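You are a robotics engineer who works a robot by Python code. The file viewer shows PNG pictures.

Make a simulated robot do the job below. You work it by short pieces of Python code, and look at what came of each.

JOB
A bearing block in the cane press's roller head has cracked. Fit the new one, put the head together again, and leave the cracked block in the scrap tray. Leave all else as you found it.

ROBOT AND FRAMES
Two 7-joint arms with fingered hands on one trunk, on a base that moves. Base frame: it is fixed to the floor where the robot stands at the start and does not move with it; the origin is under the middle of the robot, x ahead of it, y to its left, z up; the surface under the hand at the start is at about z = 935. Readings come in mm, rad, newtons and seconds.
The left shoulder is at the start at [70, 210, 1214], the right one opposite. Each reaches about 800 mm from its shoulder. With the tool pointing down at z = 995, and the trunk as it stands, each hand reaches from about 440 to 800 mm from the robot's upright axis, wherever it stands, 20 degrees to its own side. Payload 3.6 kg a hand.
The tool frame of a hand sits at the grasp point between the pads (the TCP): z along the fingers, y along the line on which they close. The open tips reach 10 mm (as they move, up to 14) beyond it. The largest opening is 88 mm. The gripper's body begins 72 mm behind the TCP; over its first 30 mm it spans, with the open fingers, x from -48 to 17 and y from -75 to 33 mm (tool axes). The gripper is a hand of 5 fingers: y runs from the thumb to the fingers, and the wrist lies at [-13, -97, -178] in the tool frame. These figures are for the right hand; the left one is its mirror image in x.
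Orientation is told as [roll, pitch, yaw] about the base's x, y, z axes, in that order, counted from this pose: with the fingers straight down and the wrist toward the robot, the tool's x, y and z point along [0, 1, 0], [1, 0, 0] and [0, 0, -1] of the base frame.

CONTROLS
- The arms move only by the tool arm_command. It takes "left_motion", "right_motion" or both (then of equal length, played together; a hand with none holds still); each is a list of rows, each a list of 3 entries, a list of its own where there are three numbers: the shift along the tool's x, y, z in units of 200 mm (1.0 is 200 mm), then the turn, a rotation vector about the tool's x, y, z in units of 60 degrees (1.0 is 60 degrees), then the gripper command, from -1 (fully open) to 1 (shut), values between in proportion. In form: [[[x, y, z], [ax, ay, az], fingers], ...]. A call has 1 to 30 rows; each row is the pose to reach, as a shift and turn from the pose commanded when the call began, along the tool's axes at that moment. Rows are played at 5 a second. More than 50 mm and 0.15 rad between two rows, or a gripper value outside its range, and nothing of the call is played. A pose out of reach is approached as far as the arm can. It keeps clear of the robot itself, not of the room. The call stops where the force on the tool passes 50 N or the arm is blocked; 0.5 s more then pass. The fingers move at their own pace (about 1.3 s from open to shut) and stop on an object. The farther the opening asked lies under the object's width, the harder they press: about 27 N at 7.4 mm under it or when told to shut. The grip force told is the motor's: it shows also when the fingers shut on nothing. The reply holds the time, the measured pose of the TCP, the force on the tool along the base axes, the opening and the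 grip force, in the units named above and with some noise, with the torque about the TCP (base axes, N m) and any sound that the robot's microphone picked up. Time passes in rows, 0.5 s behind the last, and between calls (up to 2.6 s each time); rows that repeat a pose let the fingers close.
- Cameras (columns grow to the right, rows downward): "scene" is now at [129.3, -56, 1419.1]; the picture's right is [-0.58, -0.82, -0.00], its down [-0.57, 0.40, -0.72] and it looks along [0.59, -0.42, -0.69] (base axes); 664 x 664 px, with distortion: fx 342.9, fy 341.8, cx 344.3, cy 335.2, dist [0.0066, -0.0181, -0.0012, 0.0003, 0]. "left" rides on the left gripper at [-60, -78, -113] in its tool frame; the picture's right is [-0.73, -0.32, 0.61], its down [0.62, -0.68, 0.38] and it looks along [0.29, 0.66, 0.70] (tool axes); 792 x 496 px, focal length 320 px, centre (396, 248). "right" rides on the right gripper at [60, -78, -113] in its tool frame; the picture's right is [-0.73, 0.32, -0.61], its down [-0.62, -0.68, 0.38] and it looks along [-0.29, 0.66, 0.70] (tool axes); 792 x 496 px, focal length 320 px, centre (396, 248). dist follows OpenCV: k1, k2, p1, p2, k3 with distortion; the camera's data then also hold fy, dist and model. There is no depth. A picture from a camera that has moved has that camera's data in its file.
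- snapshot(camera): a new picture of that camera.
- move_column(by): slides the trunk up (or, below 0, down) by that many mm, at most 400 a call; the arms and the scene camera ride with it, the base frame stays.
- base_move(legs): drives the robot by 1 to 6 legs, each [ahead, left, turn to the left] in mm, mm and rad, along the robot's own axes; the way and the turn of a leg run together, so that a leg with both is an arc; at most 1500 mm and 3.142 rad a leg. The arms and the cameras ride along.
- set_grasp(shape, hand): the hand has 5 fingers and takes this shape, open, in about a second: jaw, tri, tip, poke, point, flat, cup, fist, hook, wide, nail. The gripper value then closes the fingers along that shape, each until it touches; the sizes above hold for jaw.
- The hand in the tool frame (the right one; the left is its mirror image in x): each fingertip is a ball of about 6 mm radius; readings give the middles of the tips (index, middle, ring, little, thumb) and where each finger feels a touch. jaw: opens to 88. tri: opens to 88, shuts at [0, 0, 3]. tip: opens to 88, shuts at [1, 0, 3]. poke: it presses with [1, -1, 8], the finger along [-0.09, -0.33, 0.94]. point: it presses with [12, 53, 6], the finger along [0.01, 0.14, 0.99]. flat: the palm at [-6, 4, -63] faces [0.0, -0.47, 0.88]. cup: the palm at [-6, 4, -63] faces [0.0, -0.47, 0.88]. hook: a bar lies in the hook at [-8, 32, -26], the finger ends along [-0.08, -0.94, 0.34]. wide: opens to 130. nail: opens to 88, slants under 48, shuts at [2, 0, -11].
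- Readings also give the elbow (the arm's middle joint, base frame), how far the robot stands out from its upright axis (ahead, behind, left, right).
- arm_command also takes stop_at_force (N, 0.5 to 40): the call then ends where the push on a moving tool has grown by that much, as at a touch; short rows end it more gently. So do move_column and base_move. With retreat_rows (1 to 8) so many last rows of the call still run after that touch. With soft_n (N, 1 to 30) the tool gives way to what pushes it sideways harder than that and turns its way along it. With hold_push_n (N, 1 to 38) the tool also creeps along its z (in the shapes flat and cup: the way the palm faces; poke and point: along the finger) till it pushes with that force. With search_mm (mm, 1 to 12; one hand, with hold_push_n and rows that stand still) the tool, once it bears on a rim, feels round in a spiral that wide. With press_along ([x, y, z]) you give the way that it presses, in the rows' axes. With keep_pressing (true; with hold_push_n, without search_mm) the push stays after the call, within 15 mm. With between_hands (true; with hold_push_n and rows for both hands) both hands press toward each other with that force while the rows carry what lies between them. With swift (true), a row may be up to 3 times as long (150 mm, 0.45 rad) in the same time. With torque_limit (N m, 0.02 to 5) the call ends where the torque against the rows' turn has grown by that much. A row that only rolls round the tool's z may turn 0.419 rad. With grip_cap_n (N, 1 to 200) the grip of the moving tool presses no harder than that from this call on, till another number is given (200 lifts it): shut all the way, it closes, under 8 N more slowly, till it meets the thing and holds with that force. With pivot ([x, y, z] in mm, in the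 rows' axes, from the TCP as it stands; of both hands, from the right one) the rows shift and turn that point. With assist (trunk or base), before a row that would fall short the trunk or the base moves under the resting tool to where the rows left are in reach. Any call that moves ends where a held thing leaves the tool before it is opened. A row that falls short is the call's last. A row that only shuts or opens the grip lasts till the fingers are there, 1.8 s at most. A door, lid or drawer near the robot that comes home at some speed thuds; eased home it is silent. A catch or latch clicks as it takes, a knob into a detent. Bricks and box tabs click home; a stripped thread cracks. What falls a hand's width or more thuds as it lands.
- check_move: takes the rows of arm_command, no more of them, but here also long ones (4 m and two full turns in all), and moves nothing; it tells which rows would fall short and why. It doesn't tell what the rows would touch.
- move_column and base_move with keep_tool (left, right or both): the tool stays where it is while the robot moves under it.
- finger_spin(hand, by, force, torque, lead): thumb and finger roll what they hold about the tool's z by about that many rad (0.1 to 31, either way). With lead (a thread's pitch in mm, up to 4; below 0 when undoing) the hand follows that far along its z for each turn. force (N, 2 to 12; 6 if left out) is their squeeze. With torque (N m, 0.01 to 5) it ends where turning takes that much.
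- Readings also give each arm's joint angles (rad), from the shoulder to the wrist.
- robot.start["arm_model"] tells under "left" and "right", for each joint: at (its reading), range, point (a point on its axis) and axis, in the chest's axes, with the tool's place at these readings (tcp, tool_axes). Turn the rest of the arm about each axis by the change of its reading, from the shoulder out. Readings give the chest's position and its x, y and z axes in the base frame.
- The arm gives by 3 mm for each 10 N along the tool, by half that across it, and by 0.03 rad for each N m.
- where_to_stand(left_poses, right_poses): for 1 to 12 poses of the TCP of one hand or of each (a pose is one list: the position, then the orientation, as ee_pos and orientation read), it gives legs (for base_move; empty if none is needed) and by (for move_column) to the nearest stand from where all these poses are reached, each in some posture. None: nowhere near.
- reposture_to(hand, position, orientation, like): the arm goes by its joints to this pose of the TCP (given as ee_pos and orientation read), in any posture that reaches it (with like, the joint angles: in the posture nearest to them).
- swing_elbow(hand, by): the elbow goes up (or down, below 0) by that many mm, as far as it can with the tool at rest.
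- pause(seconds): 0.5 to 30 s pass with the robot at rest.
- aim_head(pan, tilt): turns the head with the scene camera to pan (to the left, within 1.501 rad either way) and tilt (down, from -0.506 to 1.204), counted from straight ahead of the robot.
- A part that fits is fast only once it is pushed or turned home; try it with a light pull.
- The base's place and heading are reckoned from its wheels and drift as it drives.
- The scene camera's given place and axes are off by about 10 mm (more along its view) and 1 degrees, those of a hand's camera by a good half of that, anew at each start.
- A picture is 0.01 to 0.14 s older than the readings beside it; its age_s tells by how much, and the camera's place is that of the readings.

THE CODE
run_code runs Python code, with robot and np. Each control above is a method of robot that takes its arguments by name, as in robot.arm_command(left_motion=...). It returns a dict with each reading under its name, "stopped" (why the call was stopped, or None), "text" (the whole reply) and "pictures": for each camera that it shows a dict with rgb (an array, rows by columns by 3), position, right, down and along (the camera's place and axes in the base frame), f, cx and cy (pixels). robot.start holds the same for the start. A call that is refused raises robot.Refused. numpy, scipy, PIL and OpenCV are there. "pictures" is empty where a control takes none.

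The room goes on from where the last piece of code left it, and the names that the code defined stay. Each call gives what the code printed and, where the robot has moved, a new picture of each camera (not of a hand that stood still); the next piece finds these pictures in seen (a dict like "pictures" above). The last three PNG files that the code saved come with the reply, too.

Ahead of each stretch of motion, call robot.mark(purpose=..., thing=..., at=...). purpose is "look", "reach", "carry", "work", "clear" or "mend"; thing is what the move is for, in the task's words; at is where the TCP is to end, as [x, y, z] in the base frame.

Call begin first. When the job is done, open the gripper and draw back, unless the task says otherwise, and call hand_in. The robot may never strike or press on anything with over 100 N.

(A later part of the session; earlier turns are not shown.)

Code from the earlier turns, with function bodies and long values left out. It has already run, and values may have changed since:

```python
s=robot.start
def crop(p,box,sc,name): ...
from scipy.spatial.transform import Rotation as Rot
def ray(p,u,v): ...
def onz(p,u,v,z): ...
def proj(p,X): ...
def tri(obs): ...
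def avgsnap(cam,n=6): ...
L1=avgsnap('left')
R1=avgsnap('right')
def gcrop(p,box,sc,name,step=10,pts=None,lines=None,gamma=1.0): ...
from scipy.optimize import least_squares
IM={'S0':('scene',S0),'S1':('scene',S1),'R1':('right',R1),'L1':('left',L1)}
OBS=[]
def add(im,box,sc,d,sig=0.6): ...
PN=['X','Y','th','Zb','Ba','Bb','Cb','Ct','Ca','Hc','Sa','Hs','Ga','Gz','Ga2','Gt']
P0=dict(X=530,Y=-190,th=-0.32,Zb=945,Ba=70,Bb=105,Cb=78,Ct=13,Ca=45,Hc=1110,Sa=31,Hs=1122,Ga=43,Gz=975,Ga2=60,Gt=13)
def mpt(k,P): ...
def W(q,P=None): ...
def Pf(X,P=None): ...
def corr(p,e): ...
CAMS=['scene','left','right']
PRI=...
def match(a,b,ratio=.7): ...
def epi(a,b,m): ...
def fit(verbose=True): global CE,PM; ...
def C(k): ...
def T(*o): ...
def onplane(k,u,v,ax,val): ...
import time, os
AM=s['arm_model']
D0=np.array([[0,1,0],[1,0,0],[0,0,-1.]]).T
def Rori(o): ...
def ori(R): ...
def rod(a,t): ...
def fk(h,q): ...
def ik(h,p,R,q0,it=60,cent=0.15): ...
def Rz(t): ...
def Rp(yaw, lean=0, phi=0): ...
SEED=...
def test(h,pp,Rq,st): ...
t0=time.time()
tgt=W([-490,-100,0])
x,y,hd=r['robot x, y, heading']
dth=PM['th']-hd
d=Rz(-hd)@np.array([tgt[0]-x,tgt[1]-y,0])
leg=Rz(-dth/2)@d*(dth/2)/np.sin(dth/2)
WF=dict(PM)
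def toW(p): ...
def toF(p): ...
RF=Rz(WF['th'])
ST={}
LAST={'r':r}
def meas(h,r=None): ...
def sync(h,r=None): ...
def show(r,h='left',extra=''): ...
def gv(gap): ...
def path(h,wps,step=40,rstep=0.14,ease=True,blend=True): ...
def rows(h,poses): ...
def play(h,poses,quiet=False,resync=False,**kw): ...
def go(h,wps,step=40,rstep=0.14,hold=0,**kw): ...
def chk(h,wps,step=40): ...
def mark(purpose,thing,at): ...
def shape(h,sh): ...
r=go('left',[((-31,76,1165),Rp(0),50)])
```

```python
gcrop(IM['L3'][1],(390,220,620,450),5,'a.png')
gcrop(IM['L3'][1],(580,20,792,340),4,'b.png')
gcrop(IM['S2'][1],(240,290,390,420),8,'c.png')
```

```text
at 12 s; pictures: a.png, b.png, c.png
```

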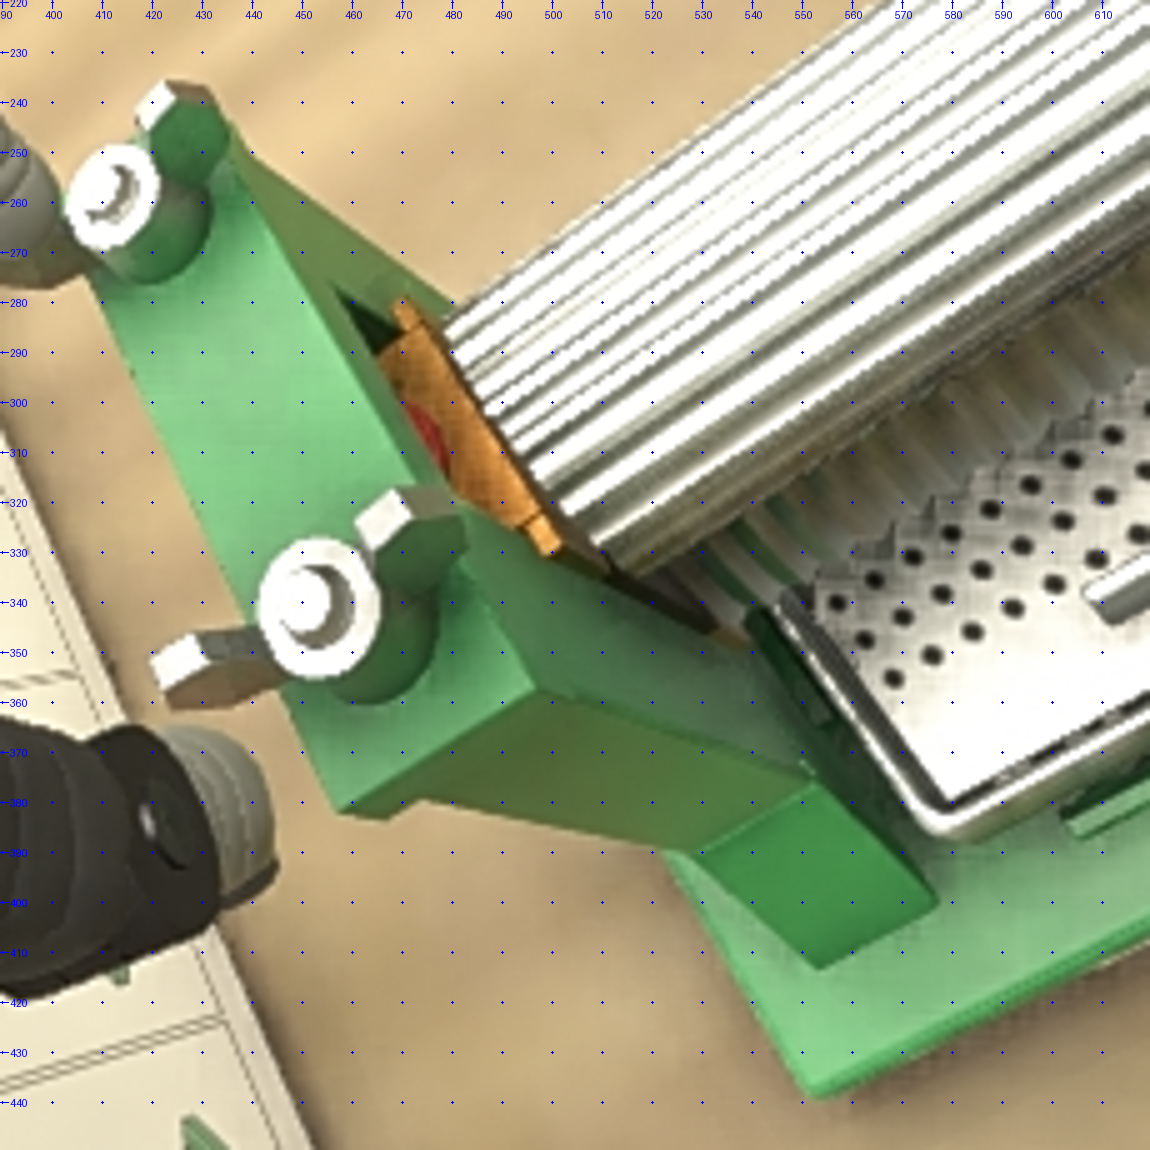

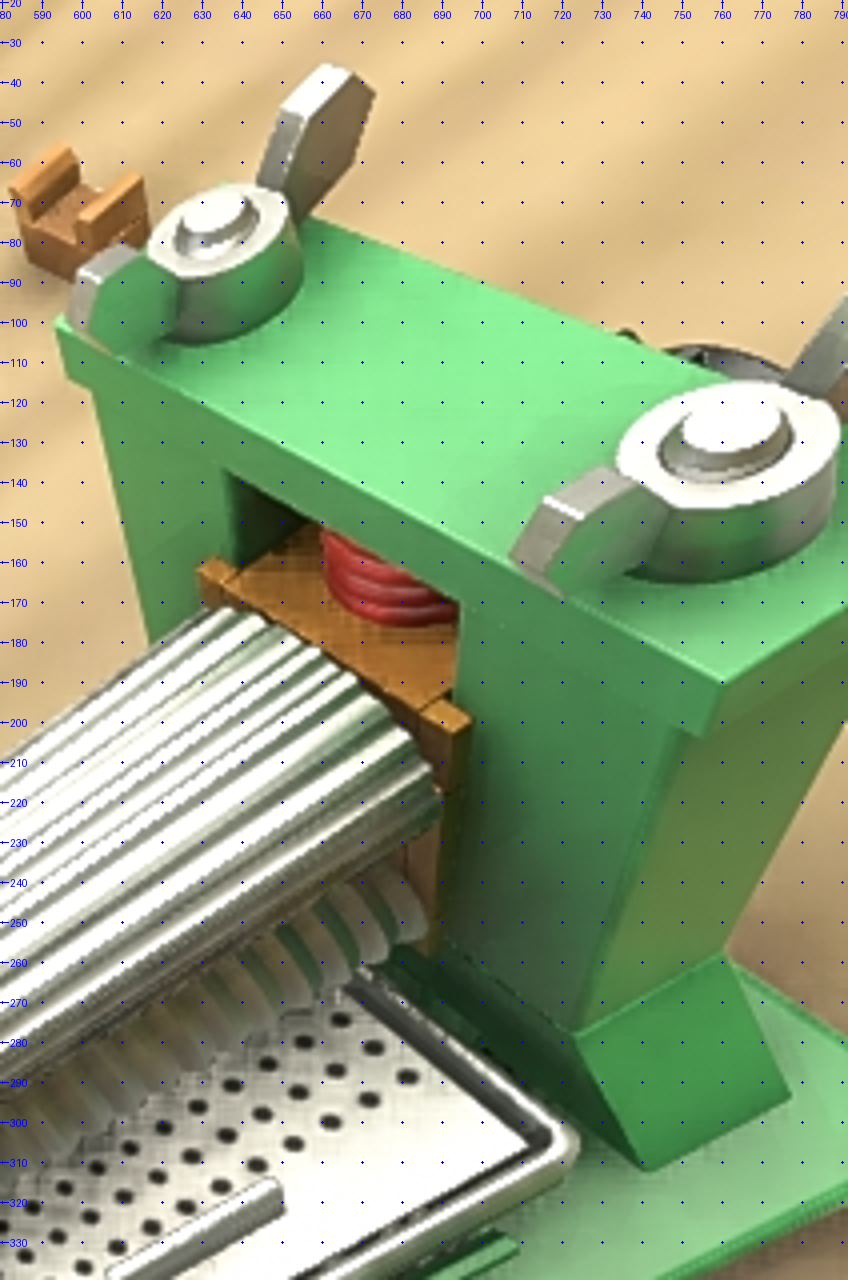

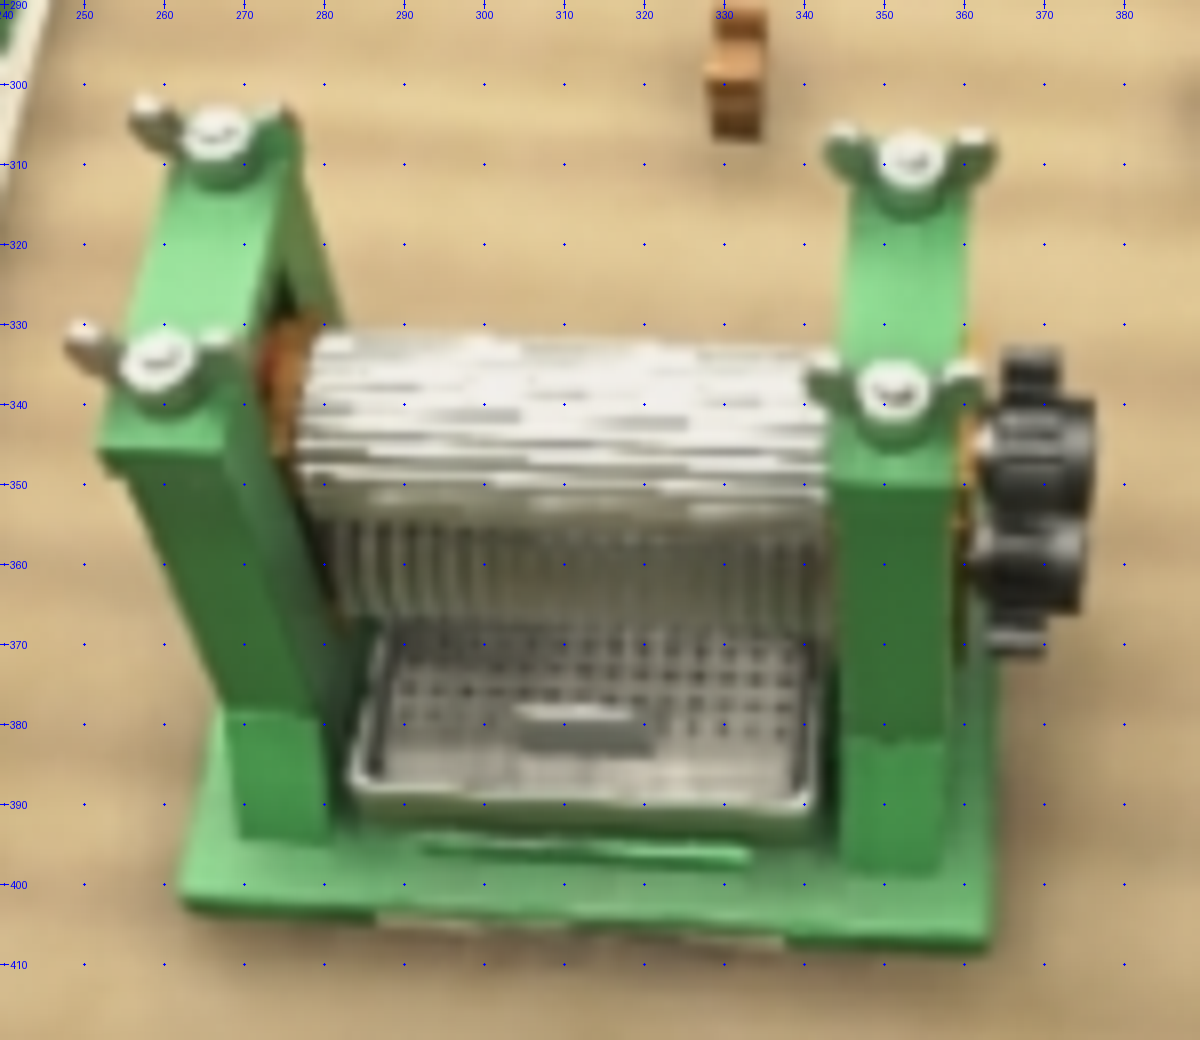

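```python
add('L3',(390,220),5,dict(sNL=(303,600),sFL=(103,190),cL_nl=(335,810),cL_nr=(535,688),gL_tl=(693,855),gL_tr=(820,780),gL_bl=(820,970),gL_br=(938,903),b_nl=(815,1092)),0.4)
add('L3',(580,20),4,dict(sNR=(732,420),sFR=(215,212),cR_fl=(55,320),cR_nl=(722,682),gR_tl=(572,1037),gR_tr=(722,952),gR_bl=(650,1172),gR_br=(793,1097)),0.4)
add('S2',(240,290),8,dict(sNL=(156,354),sFL=(214,128),sNR=(894,386),sFR=(910,156),cL_nl=(97,450),cL_nr=(222,452),cR_nl=(830,484),cR_nr=(955,487),b_nl=(178,897),b_nr=(990,937),gL_tl=(222,708),gL_tr=(318,714),gL_bl=(240,838),gL_br=(330,843),gR_tl=(843,738),gR_tr=(945,740),gR_bl=(843,872),gR_br=(940,876)),0.5)
EP0={'S0','S1','R1','L1'}
FREE={}   # name -> initial point (work frame)
def addfree(name,init,d,sig=1.0):
    FREE[name]=np.array(init,float)
    for im,(u,v) in d.items(): OBS.append((im,name,u,v,sig))
def shiftcam(p,e,piv):
    q=dict(p);Rm=Rot.from_rotvec(e[3:6]).as_matrix();q['position']=Rm@(np.array(p['position'])-piv)+piv+e[:3]
    for k in ('right','down','along'): q[k]=Rm@np.array(p[k])
    return q
JIT={}
def camof(k,E,B,Jt):
    c,p=IM[k];q=corr(corr(p,E[c]),Jt.get(k,np.zeros(6)))
    return shiftcam(q,np.r_[B[0],B[1],0,0,0,B[2]],np.zeros(3)) if k in EP0 else q
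JS=np.array([.6,.6,.6,.002,.002,.002])
def fit(skip=()):
    global PM,CE,BO,JIT
    ims=sorted({o[0] for o in OBS if o[0] not in skip});fr=list(FREE);n=len(PN)
    obs=[o for o in OBS if o[0] in ims]
    by={k:[o for o in obs if o[0]==k] for k in ims}
    def un(x):
        P=dict(zip(PN,x[:n]));E={c:x[n+6*i:n+6*i+6] for i,c in enumerate(CAMS)};B=x[n+18:n+21]
        Jt={k:x[n+21+6*i:n+27+6*i] for i,k in enumerate(ims)};o=n+21+6*len(ims)
        return P,E,B,Jt,{k:x[o+3*i:o+3*i+3] for i,k in enumerate(fr)}
    def res(x):
        P,E,B,Jt,F=un(x);r=[]
        for k in ims:
            X=np.array([toW(F[o[1]]) if o[1] in F else W(mpt(o[1],P),P) for o in by[k]])
            r.append(((proj(camof(k,E,B,Jt),X)-np.array([o[2:4] for o in by[k]]))/np.array([[o[4]] for o in by[k]])).ravel())
        for c in CAMS: r.append(E[c]/PRI[c])
        r.append(B/[3,3,.006]);r+= [Jt[k]/JS for k in ims]
        r.append(np.array([(P['Zb']-947)/4]));r+=[(F[k]-FREE[k])/200 for k in fr]
        r.append(np.array(XRES(P,E)))
        return np.concatenate(r)
    x0=np.r_[[PM.get(k,P0.get(k)) for k in PN],np.concatenate([CE[c] for c in CAMS]),np.zeros(3+6*len(ims)),np.concatenate([FREE[k] for k in fr]+[[]])]
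    o=least_squares(res,x0,x_scale='jac',loss='soft_l1',f_scale=2,max_nfev=40);PM,CE,BO,JIT,F=un(o.x);FREE.update(F)
    sd=np.sqrt(np.diag(np.linalg.inv(o.jac.T@o.jac)))
    print(' '.join(f"{k}={PM[k]:.3f}({sd[i]:.2f})" if k=='th' else f"{k}={PM[k]:.1f}({sd[i]:.1f})" for i,k in enumerate(PN)))
    print('centre in work frame',toF([PM['X'],PM['Y'],0]),np.degrees(PM['th']-WF['th']),'base shift',BO)
    for i,c in enumerate(CAMS): print(c,CE[c][:3],np.degrees(CE[c][3:]),'sd',sd[n+6*i:n+6*i+3],np.degrees(sd[n+6*i+3:n+6*i+6]))
    ol=[ob for k in ims for ob in by[k]];r=res(o.x)[:2*len(ol)].reshape(-1,2);print('rms',np.sqrt((r**2).mean()))
    for ob,e in zip(ol,r):
        if np.abs(e).max()>2.5: print('  ',ob[:2],e*ob[4])
    for k in fr: print('  ',k,FREE[k])
XRES=lambda P,E:[]
def C(k): return camof(k,CE,BO,JIT)
def M(q): return toF(W(q))     # model point -> work frame
addfree('rLn',(204,-15,946),dict(S0=(278,301),S1=(515.5,384),R1=(277,137),L1=(665,160),S2=(332,299),L2=(436,335),L3=(492,168)),1.5)
addfree('rLf',(298,-15,946),dict(S0=(272.5,278),S1=(517,357),R1=(315,126),L1=(626,109),S2=(335.5,272),L2=(413,286),L3=(459,134)),1.5)
addfree('rRn',(204,-168,946),dict(S0=(346,288),R1=(331,208),S2=(395,301),L2=(527,271),L3=(600,73),R2=(167,50)),1.5)
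addfree('rRf',(298,-168,946),dict(S0=(335,266),R1=(362,190),S2=(395,274),L2=(490,225),L3=(550,52),R2=(209,35)),1.5)
fit()
def ball(cam,X,rad):
    uv=proj(cam,X)[0];d=(X-cam['position']);n=d/np.linalg.norm(d);e1=np.cross(n,[0,0,1.]);e1/=np.linalg.norm(e1);e2=np.cross(n,e1)
    return list(proj(cam,[X+rad*(np.cos(t)*e1+np.sin(t)*e2) for t in np.linspace(0,2*np.pi,25)]))
def tipsW(h,r=None):
    r=r or LAST['r'];return np.array(r[h+'_ee_pos'])+np.array(r[h+'_fingertips'])@Rori(r[h+'_orientation']).T
gcrop(IM['L3'][1],(300,190,500,430),5,'a.png',lines=[ball(C('L3'),X,6) for X in tipsW('left')])
```

```text
X=512.6(2.5) Y=-183.9(2.6) th=-0.310(0.00) Zb=956.1(3.6) Ba=73.8(0.4) Bb=98.9(0.5) Cb=75.3(0.4) Ct=12.8(0.1) Ca=44.8(0.2) Hc=1111.4(3.2) Sa=30.0(0.2) Hs=1125.0(3.2) Ga=41.8(0.3) Gz=990.7(3.5) Ga2=59.0(0.4) Gt=11.5(0.1)
centre in work frame [-6.92 -2.91  0.  ] -0.34877314930339415 base shift [ 0.81  1.75 -0.  ]
scene [-3.1  -0.28  8.65] [-0.4  -1.25  0.13] sd [2.15 2.73 2.67] [0.16 0.21 0.19]
left [ 2.75 -5.38  4.88] [-0.18  0.17  0.05] sd [2.58 2.4  2.77] [0.18 0.15 0.2 ]
right [ -5.18   6.68 -13.32] [-1.02 -0.37 -0.05] sd [2.93 2.66 2.9 ] [0.24 0.17 0.22]
rms 0.8713609647206697
   ('L3', 'sNR') [-0.4   1.05]
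   ('R1', 'cL_fr') [-2.49  0.62]
   ('S1', 'sNR') [ 0.17 -1.72]
   ('S1', 'b_nl') [1.65 0.33]
   rLn [194.06 -19.23 953.29]
   rLf [285.38 -19.81 954.5 ]
   rRn [ 193.84 -170.86  954.82]
   rRf [ 284.59 -171.09  953.79]
at 12 s; pictures: a.png
```

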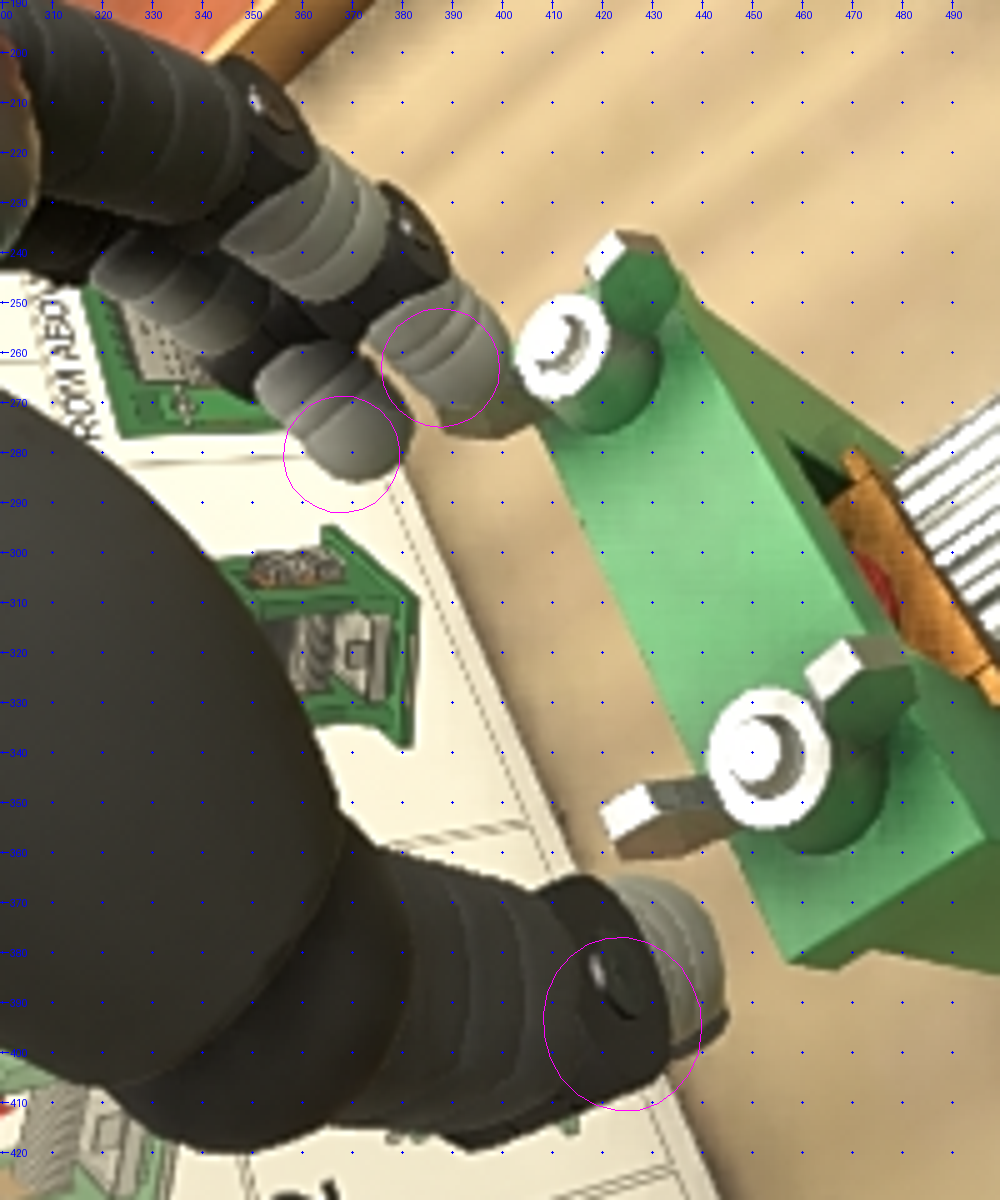

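```python
RD={'L1':s,'R1':s,'L3':LAST['r']}
gcrop(L1,(300,190,500,480),4,'a.png',lines=[ball(L1,X,6) for X in tipsW('left',s)],gamma=.7)
gcrop(R1,(330,180,530,430),4,'b.png',lines=[ball(R1,X,6) for X in tipsW('right',s)],gamma=.7)
gcrop(IM['L3'][1],(300,190,500,430),4,'c.png',lines=[ball(IM['L3'][1],X,6) for X in tipsW('left')],gamma=.7)
for k,h in (('L1','left'),('R1','right'),('L3','left')):
    p=IM[k][1];Rt=Rori(RD[k][h+'_orientation']);print(k,Rt.T@(p['position']-np.array(RD[k][h+'_ee_pos'])),Rt.T@p['along'],proj(p,tipsW(h,RD[k])).round(1).tolist())
```

```text
L1 [ -58.65  -78.97 -112.86] [0.29 0.66 0.7 ] [[378.5, 230.1], [360.9, 243.9], [340.9, 258.4], [305.4, 263.3], [445.8, 417.6]]
R1 [  59.64  -75.14 -113.  ] [-0.29  0.66  0.7 ] [[415.4, 237.8], [430.2, 250.9], [450.3, 264.1], [487.4, 273.1], [345.5, 427.9]]
L3 [ -57.49  -76.55 -113.96] [0.29 0.66 0.7 ] [[395.7, 254.5], [376.4, 271.4], [289.9, 325.1], [259.0, 336.5], [432.7, 377.2]]
at 12 s; pictures: a.png, b.png, c.png
```

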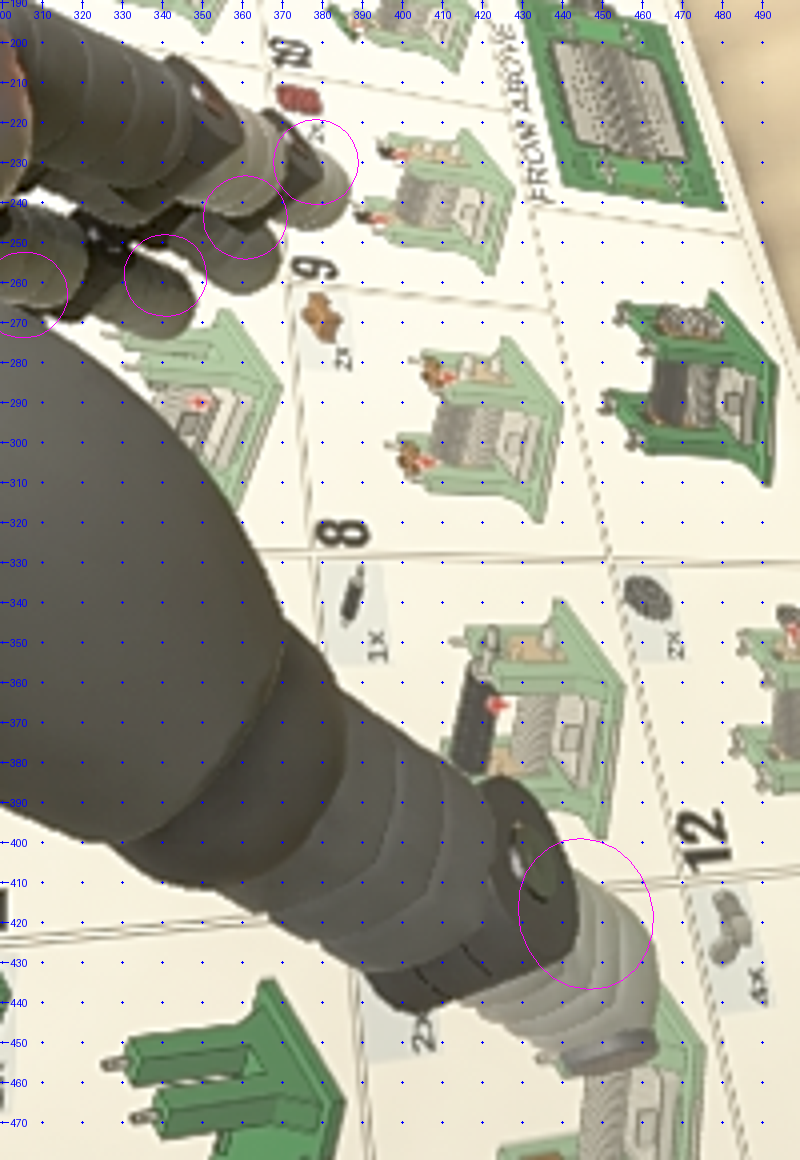

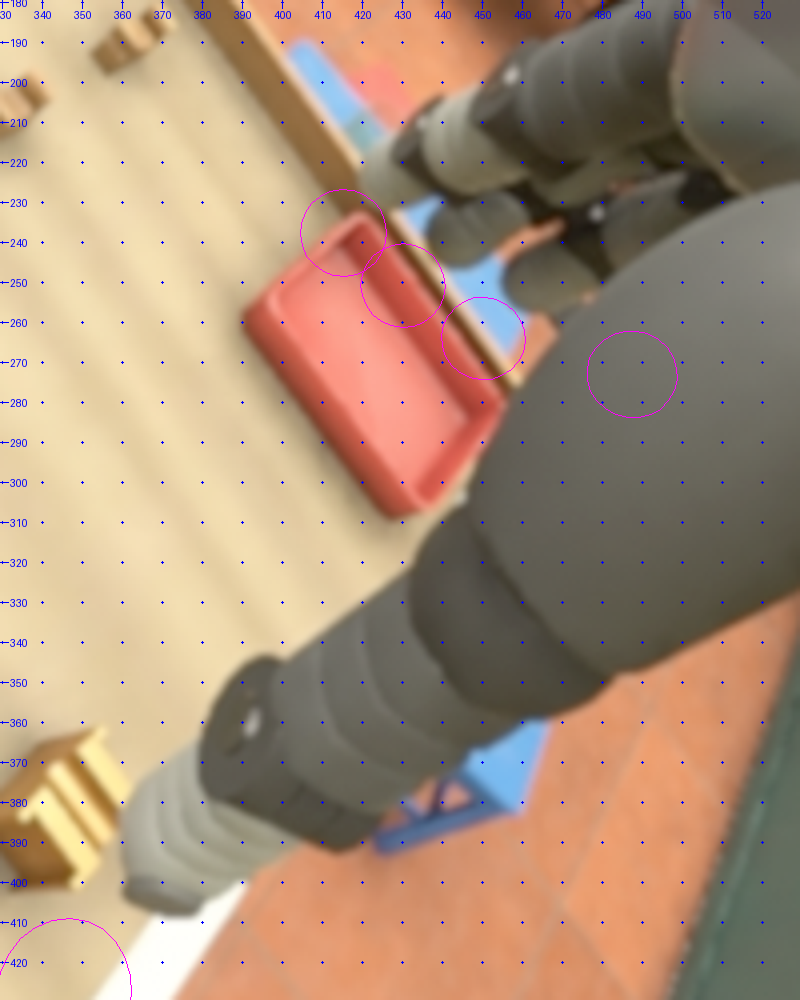

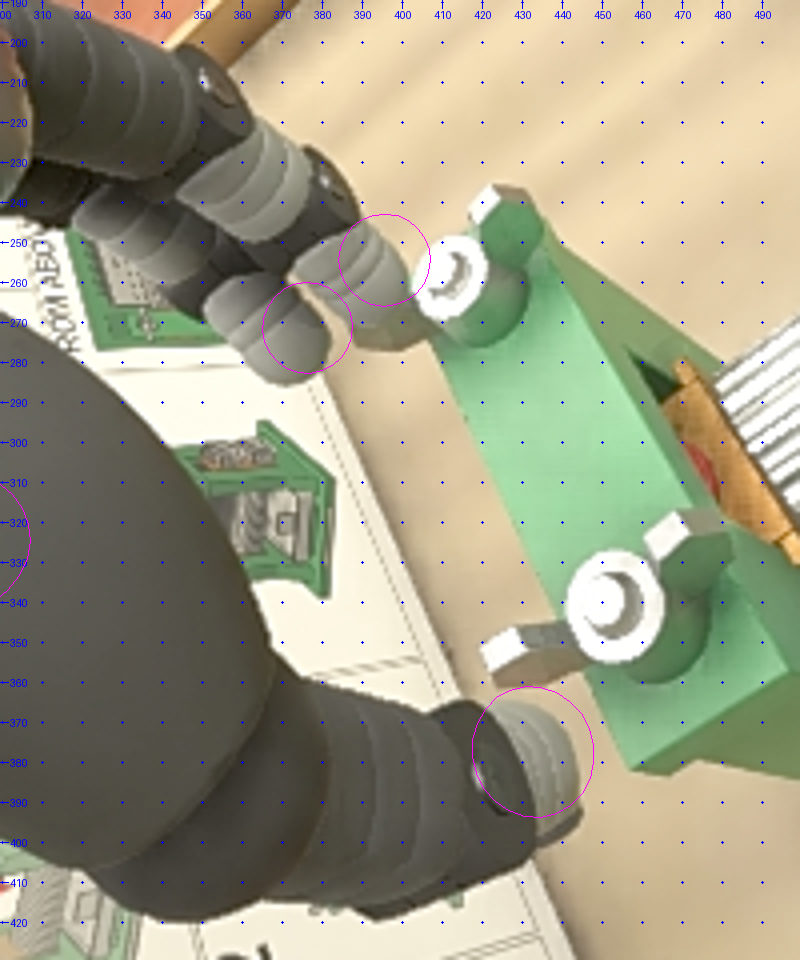

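```python
for h in ('left','right'):
    ps=[robot.snapshot(camera=h)['pictures'][h] for _ in range(4)]
    Rt=Rori(LAST['r'][h+'_orientation'])
    for p in ps: print(h,p['position'],Rt.T@(p['position']-np.array(LAST['r'][h+'_ee_pos'])),np.round(Rt.T@p['along'],4).tolist())
print(robot.snapshot(camera='left')['text'])
r=LAST['r']
for h in ('left','right'):
  for rr in (s,r):
    x,Rc,A,Pn=fk(h,np.array(rr[h+'_joint angles']));CA=np.array(rr['chest axes']);
    print(h,np.array(rr['chest position'])+CA.T@x-rr[h+'_ee_pos'])
```

```text
left [ 422.8 -132.2 1279.1] [ -57.49  -76.55 -113.96] [0.288, 0.6587, 0.6952]
left [ 422.8 -132.2 1279.1] [ -57.49  -76.55 -113.96] [0.288, 0.6587, 0.6952]
left [ 422.8 -132.2 1279.1] [ -57.49  -76.55 -113.96] [0.288, 0.6587, 0.6952]
left [ 422.8 -132.2 1279.1] [ -57.49  -76.55 -113.96] [0.288, 0.6587, 0.6952]
right [ 190.9 -574.5 1392. ] [  58.93  -76.59 -113.97] [-0.2903, 0.658, 0.6948]
right [ 190.9 -574.5 1392. ] [  58.93  -76.59 -113.97] [-0.2903, 0.658, 0.6948]
right [ 190.9 -574.5 1392. ] [  58.93  -76.59 -113.97] [-0.2903, 0.658, 0.6948]
right [ 190.9 -574.5 1392. ] [  58.93  -76.59 -113.97] [-0.2903, 0.658, 0.6948]
taken
left [-2.69  2.38  1.37]
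left [-1.44  0.39  1.23]
right [-0.81  1.76  0.25]
right [-1.11  0.51  2.7 ]
at 12 s; pictures: none, as the robot has not moved
```

```python
def nomcam(h):
    sx=-1 if h=='left' else 1
    k='L3' if h=='left' else 'R1';p=IM[k][1];Rt=Rori(RD[k][h+'_orientation'])
    al=np.array([-.29*sx,.66,.70]);al/=np.linalg.norm(al)
    return dict(position=np.array([60.*sx,-78,-113]),right=Rt.T@p['right'],down=Rt.T@p['down'],along=Rt.T@p['along'],f=319.5,cx=396,cy=248)
NC={h:nomcam(h) for h in ('left','right')}
FT=[('left',[-5.0,49.2,2.2],(376,236.5),2.5),('left',[8.6,50.3,2.5],(359.5,252.5),2.5),('left',[23,50.2,0.2],(337.5,263.5),2.5),('left',[0,-50.5,1.2],(447,438),6),
    ('left',[-7,31,3],(396,265),2.5),('left',[6.8,30.5,2.8],(371,274),2.5),('left',[0.1,-32.3,2.1],(428,384),5),
    ('right',[4.8,49.2,2.1],(430,221),2.5),('right',[-8.6,50.3,2.8],(446,235.5),2.5),('right',[-22.8,50.3,0.2],(466,247.5),2.5),('right',[0,-50.2,1.3],(375,392),6)]
XRES=lambda P,E:np.concatenate([(proj(corr(NC[h],E[h]),X)[0]-uv)/sg for h,X,uv,sg in FT])
fit()
print(XRES(PM,CE).reshape(-1,2)*np.array([[f[3]] for f in FT]))
def onM(k,u,v,ax,val):
    o,d=ray(C(k) if isinstance(k,str) else k,u,v); o2=Pf(o); d2=Pf(o+d)-o2; return o2+d2*(val-o2[ax])/d2[ax]
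def cp(box,sc,x,y): return box[0]+x/sc-.5,box[1]+y/sc-.5
B=((580,20),4)
print('hub top centre NR',onM('L3',*cp(*B,729,444),1,-PM['Cb']),onM('L3',*cp(*B,729,444),0,-PM['Sa']))
for nm,xy in dict(rootT=(615,466),top1=(583,520),top2=(546,500),tip=(510,555),tipb=(562,597),rootb=(672,510)).items(): print(nm,onM('L3',*cp(*B,*xy),0,-PM['Sa']+(2 if nm in('rootT','top2','tip') else -2)))
for xy in [(618,465),(842,425),(740,380),(720,507)]: print('hub rim',onM('L3',*cp(*B,*xy),2,PM['Hs']-2.5))
for nm,xy in dict(tbF=(200,572),tbN=(452,733),tbN2=(470,717),tbNbot=(440,790),slotF=(225,467),slotN=(462,603),capb=(703,737)).items(): print(nm,onM('L3',*cp(*B,*xy),1,-PM['Cb']+PM['Ct']+(4.5 if nm in('tbF','tbN','tbNbot') else 0)))
```

```text
X=513.5(1.6) Y=-179.6(1.0) th=-0.307(0.00) Zb=956.6(2.3) Ba=73.7(0.4) Bb=98.8(0.4) Cb=75.3(0.3) Ct=12.8(0.1) Ca=44.8(0.2) Hc=1111.5(1.8) Sa=30.0(0.2) Hs=1125.2(1.8) Ga=41.8(0.3) Gz=991.1(2.2) Ga2=58.9(0.3) Gt=11.5(0.1)
centre in work frame [-7.34  1.45  0.  ] -0.15418407029457934 base shift [ 1.41  1.89 -0.  ]
scene [-5.78  0.47  8.51] [-0.36 -1.4  -0.02] sd [1.64 1.55 1.57] [0.16 0.17 0.14]
left [-0.55 -2.67  5.75] [-0.28  0.07 -0.09] sd [0.65 0.66 1.73] [0.14 0.12 0.15]
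right [ -7.86   4.61 -13.19] [-0.85 -0.46 -0.11] sd [1.02 1.01 1.93] [0.2  0.16 0.16]
rms 0.8735916522665061
   ('L3', 'sNR') [-0.39  1.1 ]
   ('R1', 'cL_fr') [-2.45  0.67]
   ('S1', 'sNR') [ 0.13 -1.73]
   ('S1', 'b_nl') [1.67 0.29]
   rLn [193.47 -14.14 953.91]
   rLf [284.75 -14.4  955.12]
   rRn [ 193.95 -165.73  955.01]
   rRf [ 284.73 -165.64  954.01]
[[ 0.24  0.7 ]
 [-0.69 -1.01]
 [ 0.99  2.31]
 [-0.55 -0.35]
 [-5.77 -5.94]
 [ 0.07  1.92]
 [-0.95  2.6 ]
 [ 0.55  1.71]
 [-0.69  0.53]
 [-2.27  1.23]
 [ 1.04 -5.73]]
hub top centre NR [ -30.38  -75.26 1122.48] [ -30.03  -75.76 1121.66]
rootT [ -28.03  -66.45 1127.61]
top1 [ -32.03  -59.29 1130.76]
top2 [ -28.03  -59.77 1130.13]
tip [ -28.03  -56.77 1124.63]
tipb [ -32.03  -58.59 1118.59]
rootb [ -32.03  -68.68 1121.15]
hub rim [ -25.87  -69.45 1122.69]
hub rim [ -35.    -80.31 1122.69]
hub rim [ -25.86  -80.74 1122.69]
hub rim [ -35.01  -69.8  1122.69]
tbF [  17.63  -57.95 1078.73]
tbN [ -22.56  -57.95 1079.08]
tbN2 [ -20.41  -62.45 1074.5 ]
tbNbot [ -21.57  -57.95 1061.48]
slotF [  16.23  -62.45 1099.41]
slotN [ -18.06  -62.45 1099.14]
capb [ -44.79  -62.45 1099.7 ]
at 12 s; pictures: none, as the robot has not moved
```

```python
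LOG=[]
def camtool(h):
    p=robot.snapshot(camera=h)['pictures'][h];n=NC[h]
    Rt=np.stack([p['right'],p['down'],p['along']],1)@np.stack([n['right'],n['down'],n['along']],1).T
    Rt=Rot.from_matrix(Rt).as_matrix()
    return toF(p['position']-Rt@n['position']),RF.T@Rt
def sync(h,r=None):
    p,R=camtool(h); ST[h]=dict(p=p,R=R,g=ST.get(h,{}).get('g',88))
_show=show
def show(r,h='left',extra=''):
    p,R=camtool(h);pm,Rm=meas(h,r);LOG.append((h,Rm.T@(p-pm)))
    _show(r,h,f"| cam P={p} cmd={ST[h]['p']}")
sync('left');sync('right');print(ST['left']['p'],ST['right']['p'])
NL=M([-PM['Sa'],PM['Cb'],0]);print(NL)
mark('reach','wing nut, near left',[NL[0],NL[1],1116])
go('left',[((NL[0],NL[1],1128),Rp(0),32)],step=20)
r=go('left',[((NL[0],NL[1],1106),None,None)],step=2,stop_at_force=3)
print(r['left_fingertips'])
IM['L4']=('left',avgsnap('left',2));RD['L4']=r
gcrop(IM['L4'][1],(330,220,560,420),5,'a.png',lines=[ball(C('L4'),X,6) for X in tipsW('left')])
```

```text
[ -30.49   80.03 1166.06] [-119.04 -531.74 1278.81]
[-37.17  76.79   0.  ]
t=12.9 left P=[ -37.82   73.89 1127.  ] ori=[0.11 0.11 0.06] F=[ 0.66 -0.42  1.2 ] T=[-0.01 -0.03  0.  ] gap=30.8 gf=0.1 stop=None | cam P=[ -38.01   76.52 1125.87] cmd=[ -37.17   76.79 1128.  ]
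   > left joints allow a turn about the tool's z of: [0.873, -1.745]
t=14.3 left P=[ -37.47   74.1  1126.7 ] ori=[0.11 0.11 0.18] F=[-0.31  0.64 -0.1 ] T=[ 0.01 -0.03 -0.04] gap=31.7 gf=0.0 stop=stopped in row 4 (left hand): the force on the tool changed by as much as was asked; the commanded pose now lies on the row's line, as far along as the tool got | cam P=[ -36.79   77.04 1125.61] cmd=[ -36.79   77.04 1125.61]
   > left joints allow a turn about the tool's z of: [0.873, -1.745]
   > stopped in row 4 (left hand): the force on the tool changed by as much as was asked; the commanded pose now lies on the row's line, as far along as the tool got
[[-7.3, 22.5, 3.3], [7.0, 21.1, 2.8], [21.4, -5.7, -45.6], [31.1, -6.6, -51.9], [0.7, -23.1, 2.7]]
at 14 s; pictures: scene, left, a.png
```

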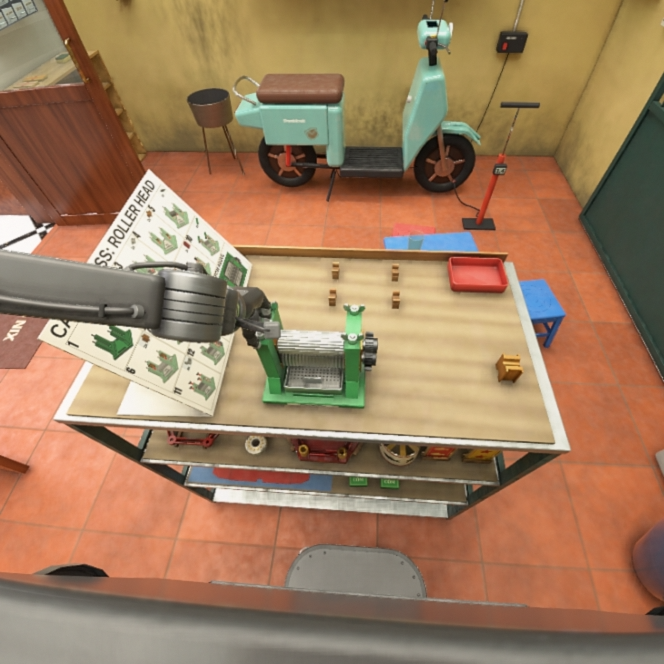

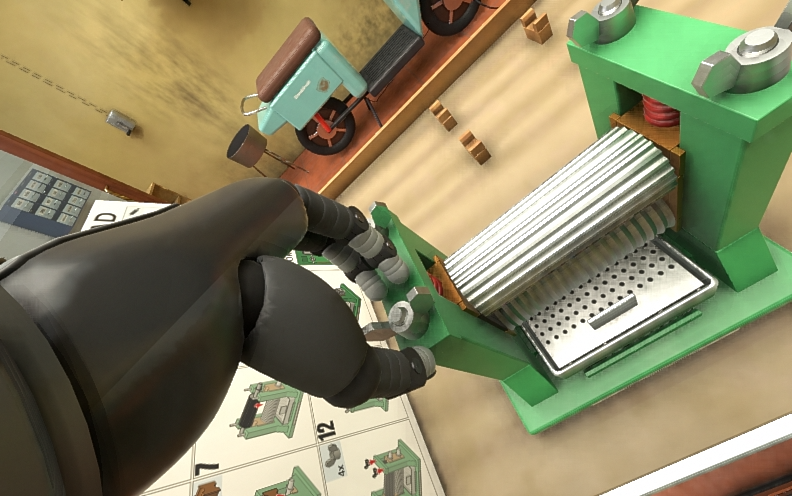

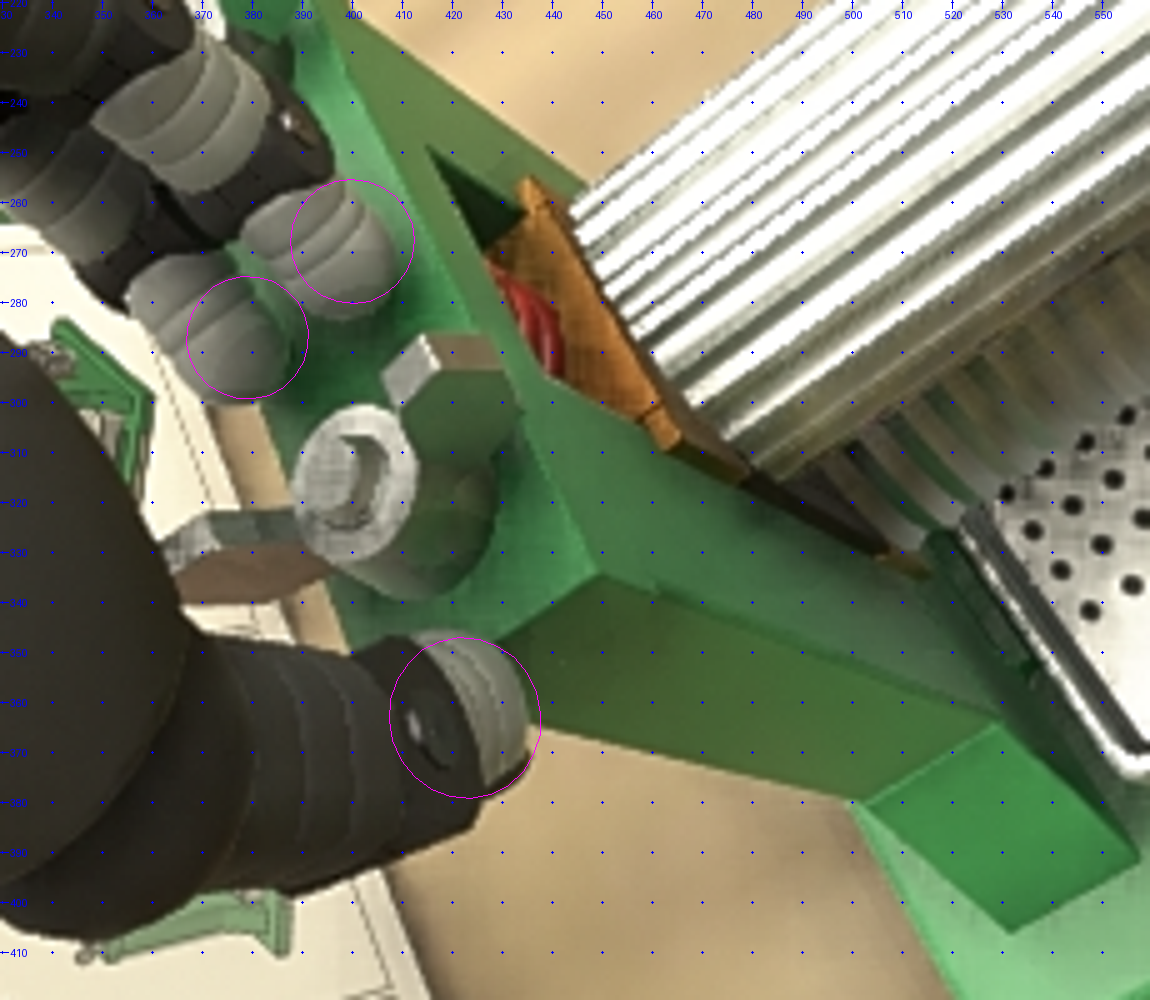

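```python
add('L4',(330,220),5,dict(cL_nr=(597,571),gL_tl=(862,805),gL_tr=(1003,724),gL_bl=(1011,934),gL_br=(1143,858),sNL=(340,478)),0.4)
gcrop(IM['L4'][1],(550,0,792,310),4,'a.png')
print(r['text'])
```

```text
t: 14.3
left_ee_pos: [506.5, -101.3, 1126.7]
left_orientation: [0.002, 0.002, -0.301]
left_force: [-0.1, 0.7, -0.1]
left_ft_torque: [0.0, -0.03, -0.04]
left_finger_gap: 31.7
left_gripper_force: 0.0
left_shape: tri
left_fingertips: [[-7.3, 22.5, 3.3], [7.0, 21.1, 2.8], [21.4, -5.7, -45.6], [31.1, -6.6, -51.9], [0.7, -23.1, 2.7]]
left_joint angles: [1.82, 0.922, -2.197, 2.292, 0.684, -1.117, 1.672]
left_elbow: [412.3, 206.6, 1428.2]
right_ee_pos: [246.5, -654.1, 1278.9]
right_orientation: [0.003, 0.002, -0.303]
right_force: [0.2, 0.6, -0.9]
right_ft_torque: [0.03, 0.02, 0.03]
right_finger_gap: 87.7
right_gripper_force: 0.1
right_shape: jaw
right_fingertips: [[4.2, 49.0, 1.8], [-8.4, 50.5, 3.1], [-22.4, 50.5, 0.3], [-36.3, 47.6, -15.8], [-0.1, -49.7, 1.6]]
right_joint angles: [0.939, 2.04, -0.899, 2.232, 1.628, -0.86, 0.36]
right_elbow: [-140.5, -598.1, 1474.5]
left joints allow a turn about the tool's z of: [0.873, -1.745]
trunk travel left (down, up): [-931.0, 9.0]
robot x, y, heading: [20.1, -133.2, -0.304]
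stands out: [508.0, 267.0, 512.0, 563.0]
chest position: [23.2, -132.4, 1393.0]
chest axes: [[0.9545, -0.2983, -0.002], [0.2983, 0.9545, 0.0006], [0.0017, -0.0011, 1.0]]
head pan, tilt: [0.049, 0.948]
stopped in row 4 (left hand): the force on the tool changed by as much as was asked; the commanded pose now lies on the row's line, as far along as the tool got
at 14 s; pictures: a.png
```

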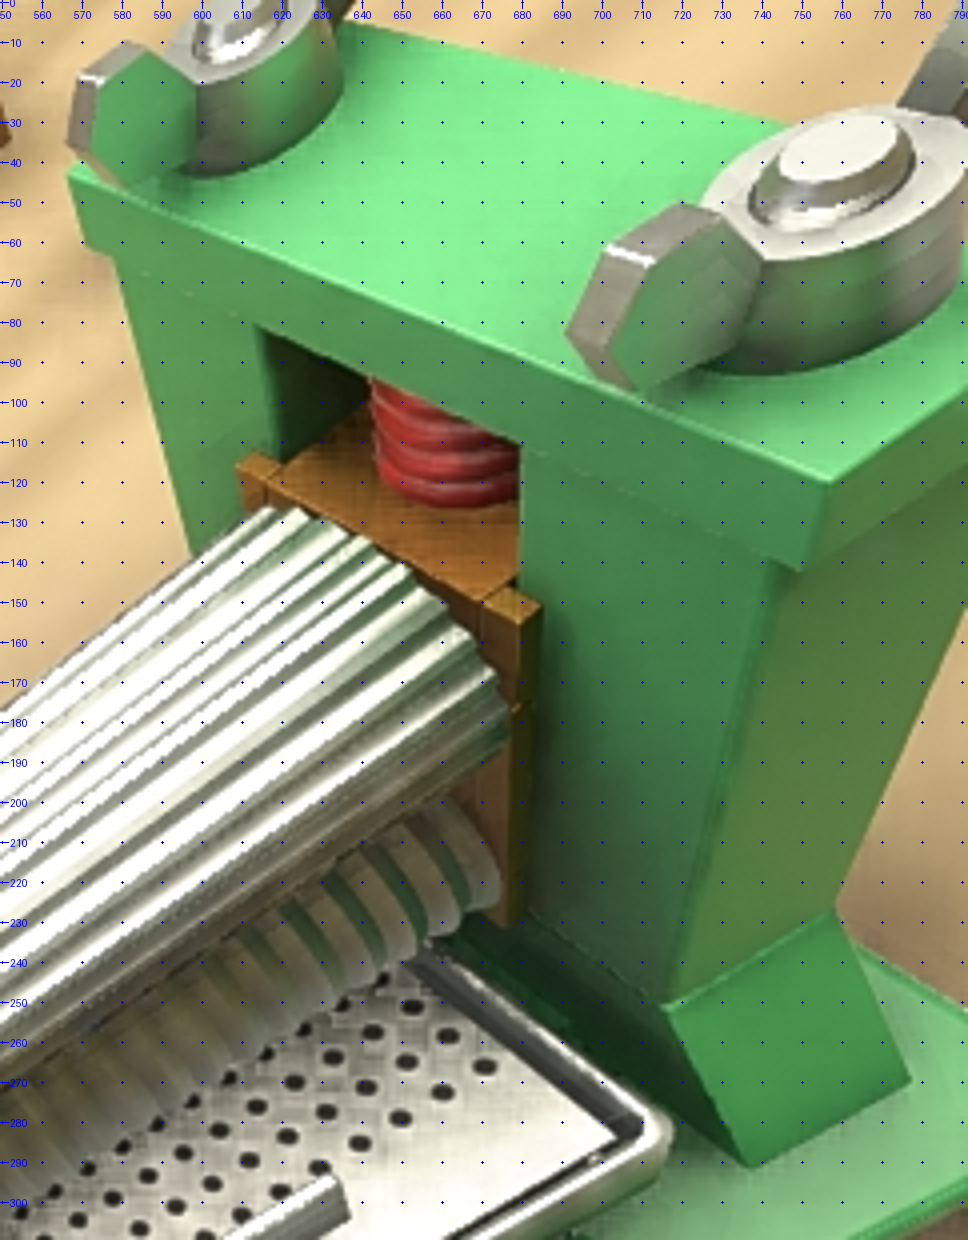

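```python
add('L4',(550,0),4,dict(sNR=(840,145),cR_fl=(68,172),cR_nl=(830,480),gR_tl=(662,1006),gR_tr=(833,908),gR_bl=(750,1168),gR_br=(912,1080)),0.4)
add('L4',(0,0),1,dict(b_nl=(532.5,433.5)),0.8)
FT+=[('left',[-7.1,22.2,3.1],(397.5,270.5),2.5),('left',[7.0,21.4,2.8],(377,287.5),2.5),('left',[0.4,-22.8,2.6],(420,362),5)]
fit()
print(Pf(tipsW('left')), PM['Hc'])
```

```text
X=513.0(1.4) Y=-179.5(0.7) th=-0.307(0.00) Zb=957.6(2.1) Ba=73.6(0.3) Bb=98.6(0.4) Cb=75.2(0.3) Ct=12.8(0.1) Ca=44.7(0.2) Hc=1112.4(1.6) Sa=30.0(0.1) Hs=1126.3(1.6) Ga=41.7(0.2) Gz=992.2(2.0) Ga2=58.9(0.3) Gt=11.6(0.1)
centre in work frame [-7.79  1.41  0.  ] -0.13723861449816904 base shift [1.51 1.46 0.  ]
scene [-5.93 -0.04  7.9 ] [-0.38 -1.39 -0.02] sd [1.6  1.45 1.54] [0.15 0.16 0.14]
left [-0.86 -2.38  5.32] [-0.26  0.12 -0.04] sd [0.54 0.58 1.67] [0.13 0.11 0.14]
right [ -7.91   4.38 -13.86] [-0.87 -0.47 -0.09] sd [1.02 0.99 1.84] [0.2  0.15 0.16]
rms 0.906045864504963
   ('L4', 'b_nl') [-2.06  0.59]
   ('R1', 'cL_fr') [-2.55  0.67]
   ('S1', 'sNR') [ 0.17 -1.81]
   ('S1', 'b_nl') [1.78 0.34]
   rLn [192.66 -14.23 955.03]
   rLf [283.79 -14.5  956.2 ]
   rRn [ 193.13 -165.62  956.12]
   rRf [ 283.78 -165.56  955.08]
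[[  -7.32   65.46 1123.34]
 [  -8.8    79.75 1123.87]
 [ -35.58   93.9  1172.35]
 [ -36.52  103.59 1178.68]
 [ -52.96   73.2  1124.05]] 1112.4130685585105
at 14 s; pictures: none, as the robot has not moved
```

```python
NL=M([-PM['Sa'],PM['Cb'],0]);print(NL)
r=go('left',[((NL[0],NL[1],1112),None,None)],step=1.5,stop_at_force=5)
print(r['left_fingertips'])
```

```text
[-37.6   76.66   0.  ]
t=15.8 left P=[ -36.87   73.87 1124.2 ] ori=[ 0.17 -0.34  0.01] F=[-0.98 -0.2   3.1 ] T=[-0.03 -0.08 -0.02] gap=30.2 gf=0.1 stop=stopped in row 5 (left hand): the force on the tool changed by as much as was asked; the commanded pose now lies on the row's line, as far along as the tool got | cam P=[ -38.54   75.19 1124.12] cmd=[ -38.52   75.19 1124.23]
   > left_touch: [[-9.9, 21.7, 9.5], -, -, -, -]
   > left joints allow a turn about the tool's z of: [0.873, -1.745]
   > stopped in row 5 (left hand): the force on the tool changed by as much as was asked; the commanded pose now lies on the row's line, as far along as the tool got
[[-7.0, 20.5, 4.7], [6.3, 22.0, 3.3], [21.4, -5.7, -45.6], [31.1, -6.6, -51.9], [0.7, -23.1, 2.7]]
at 16 s; pictures: scene
```

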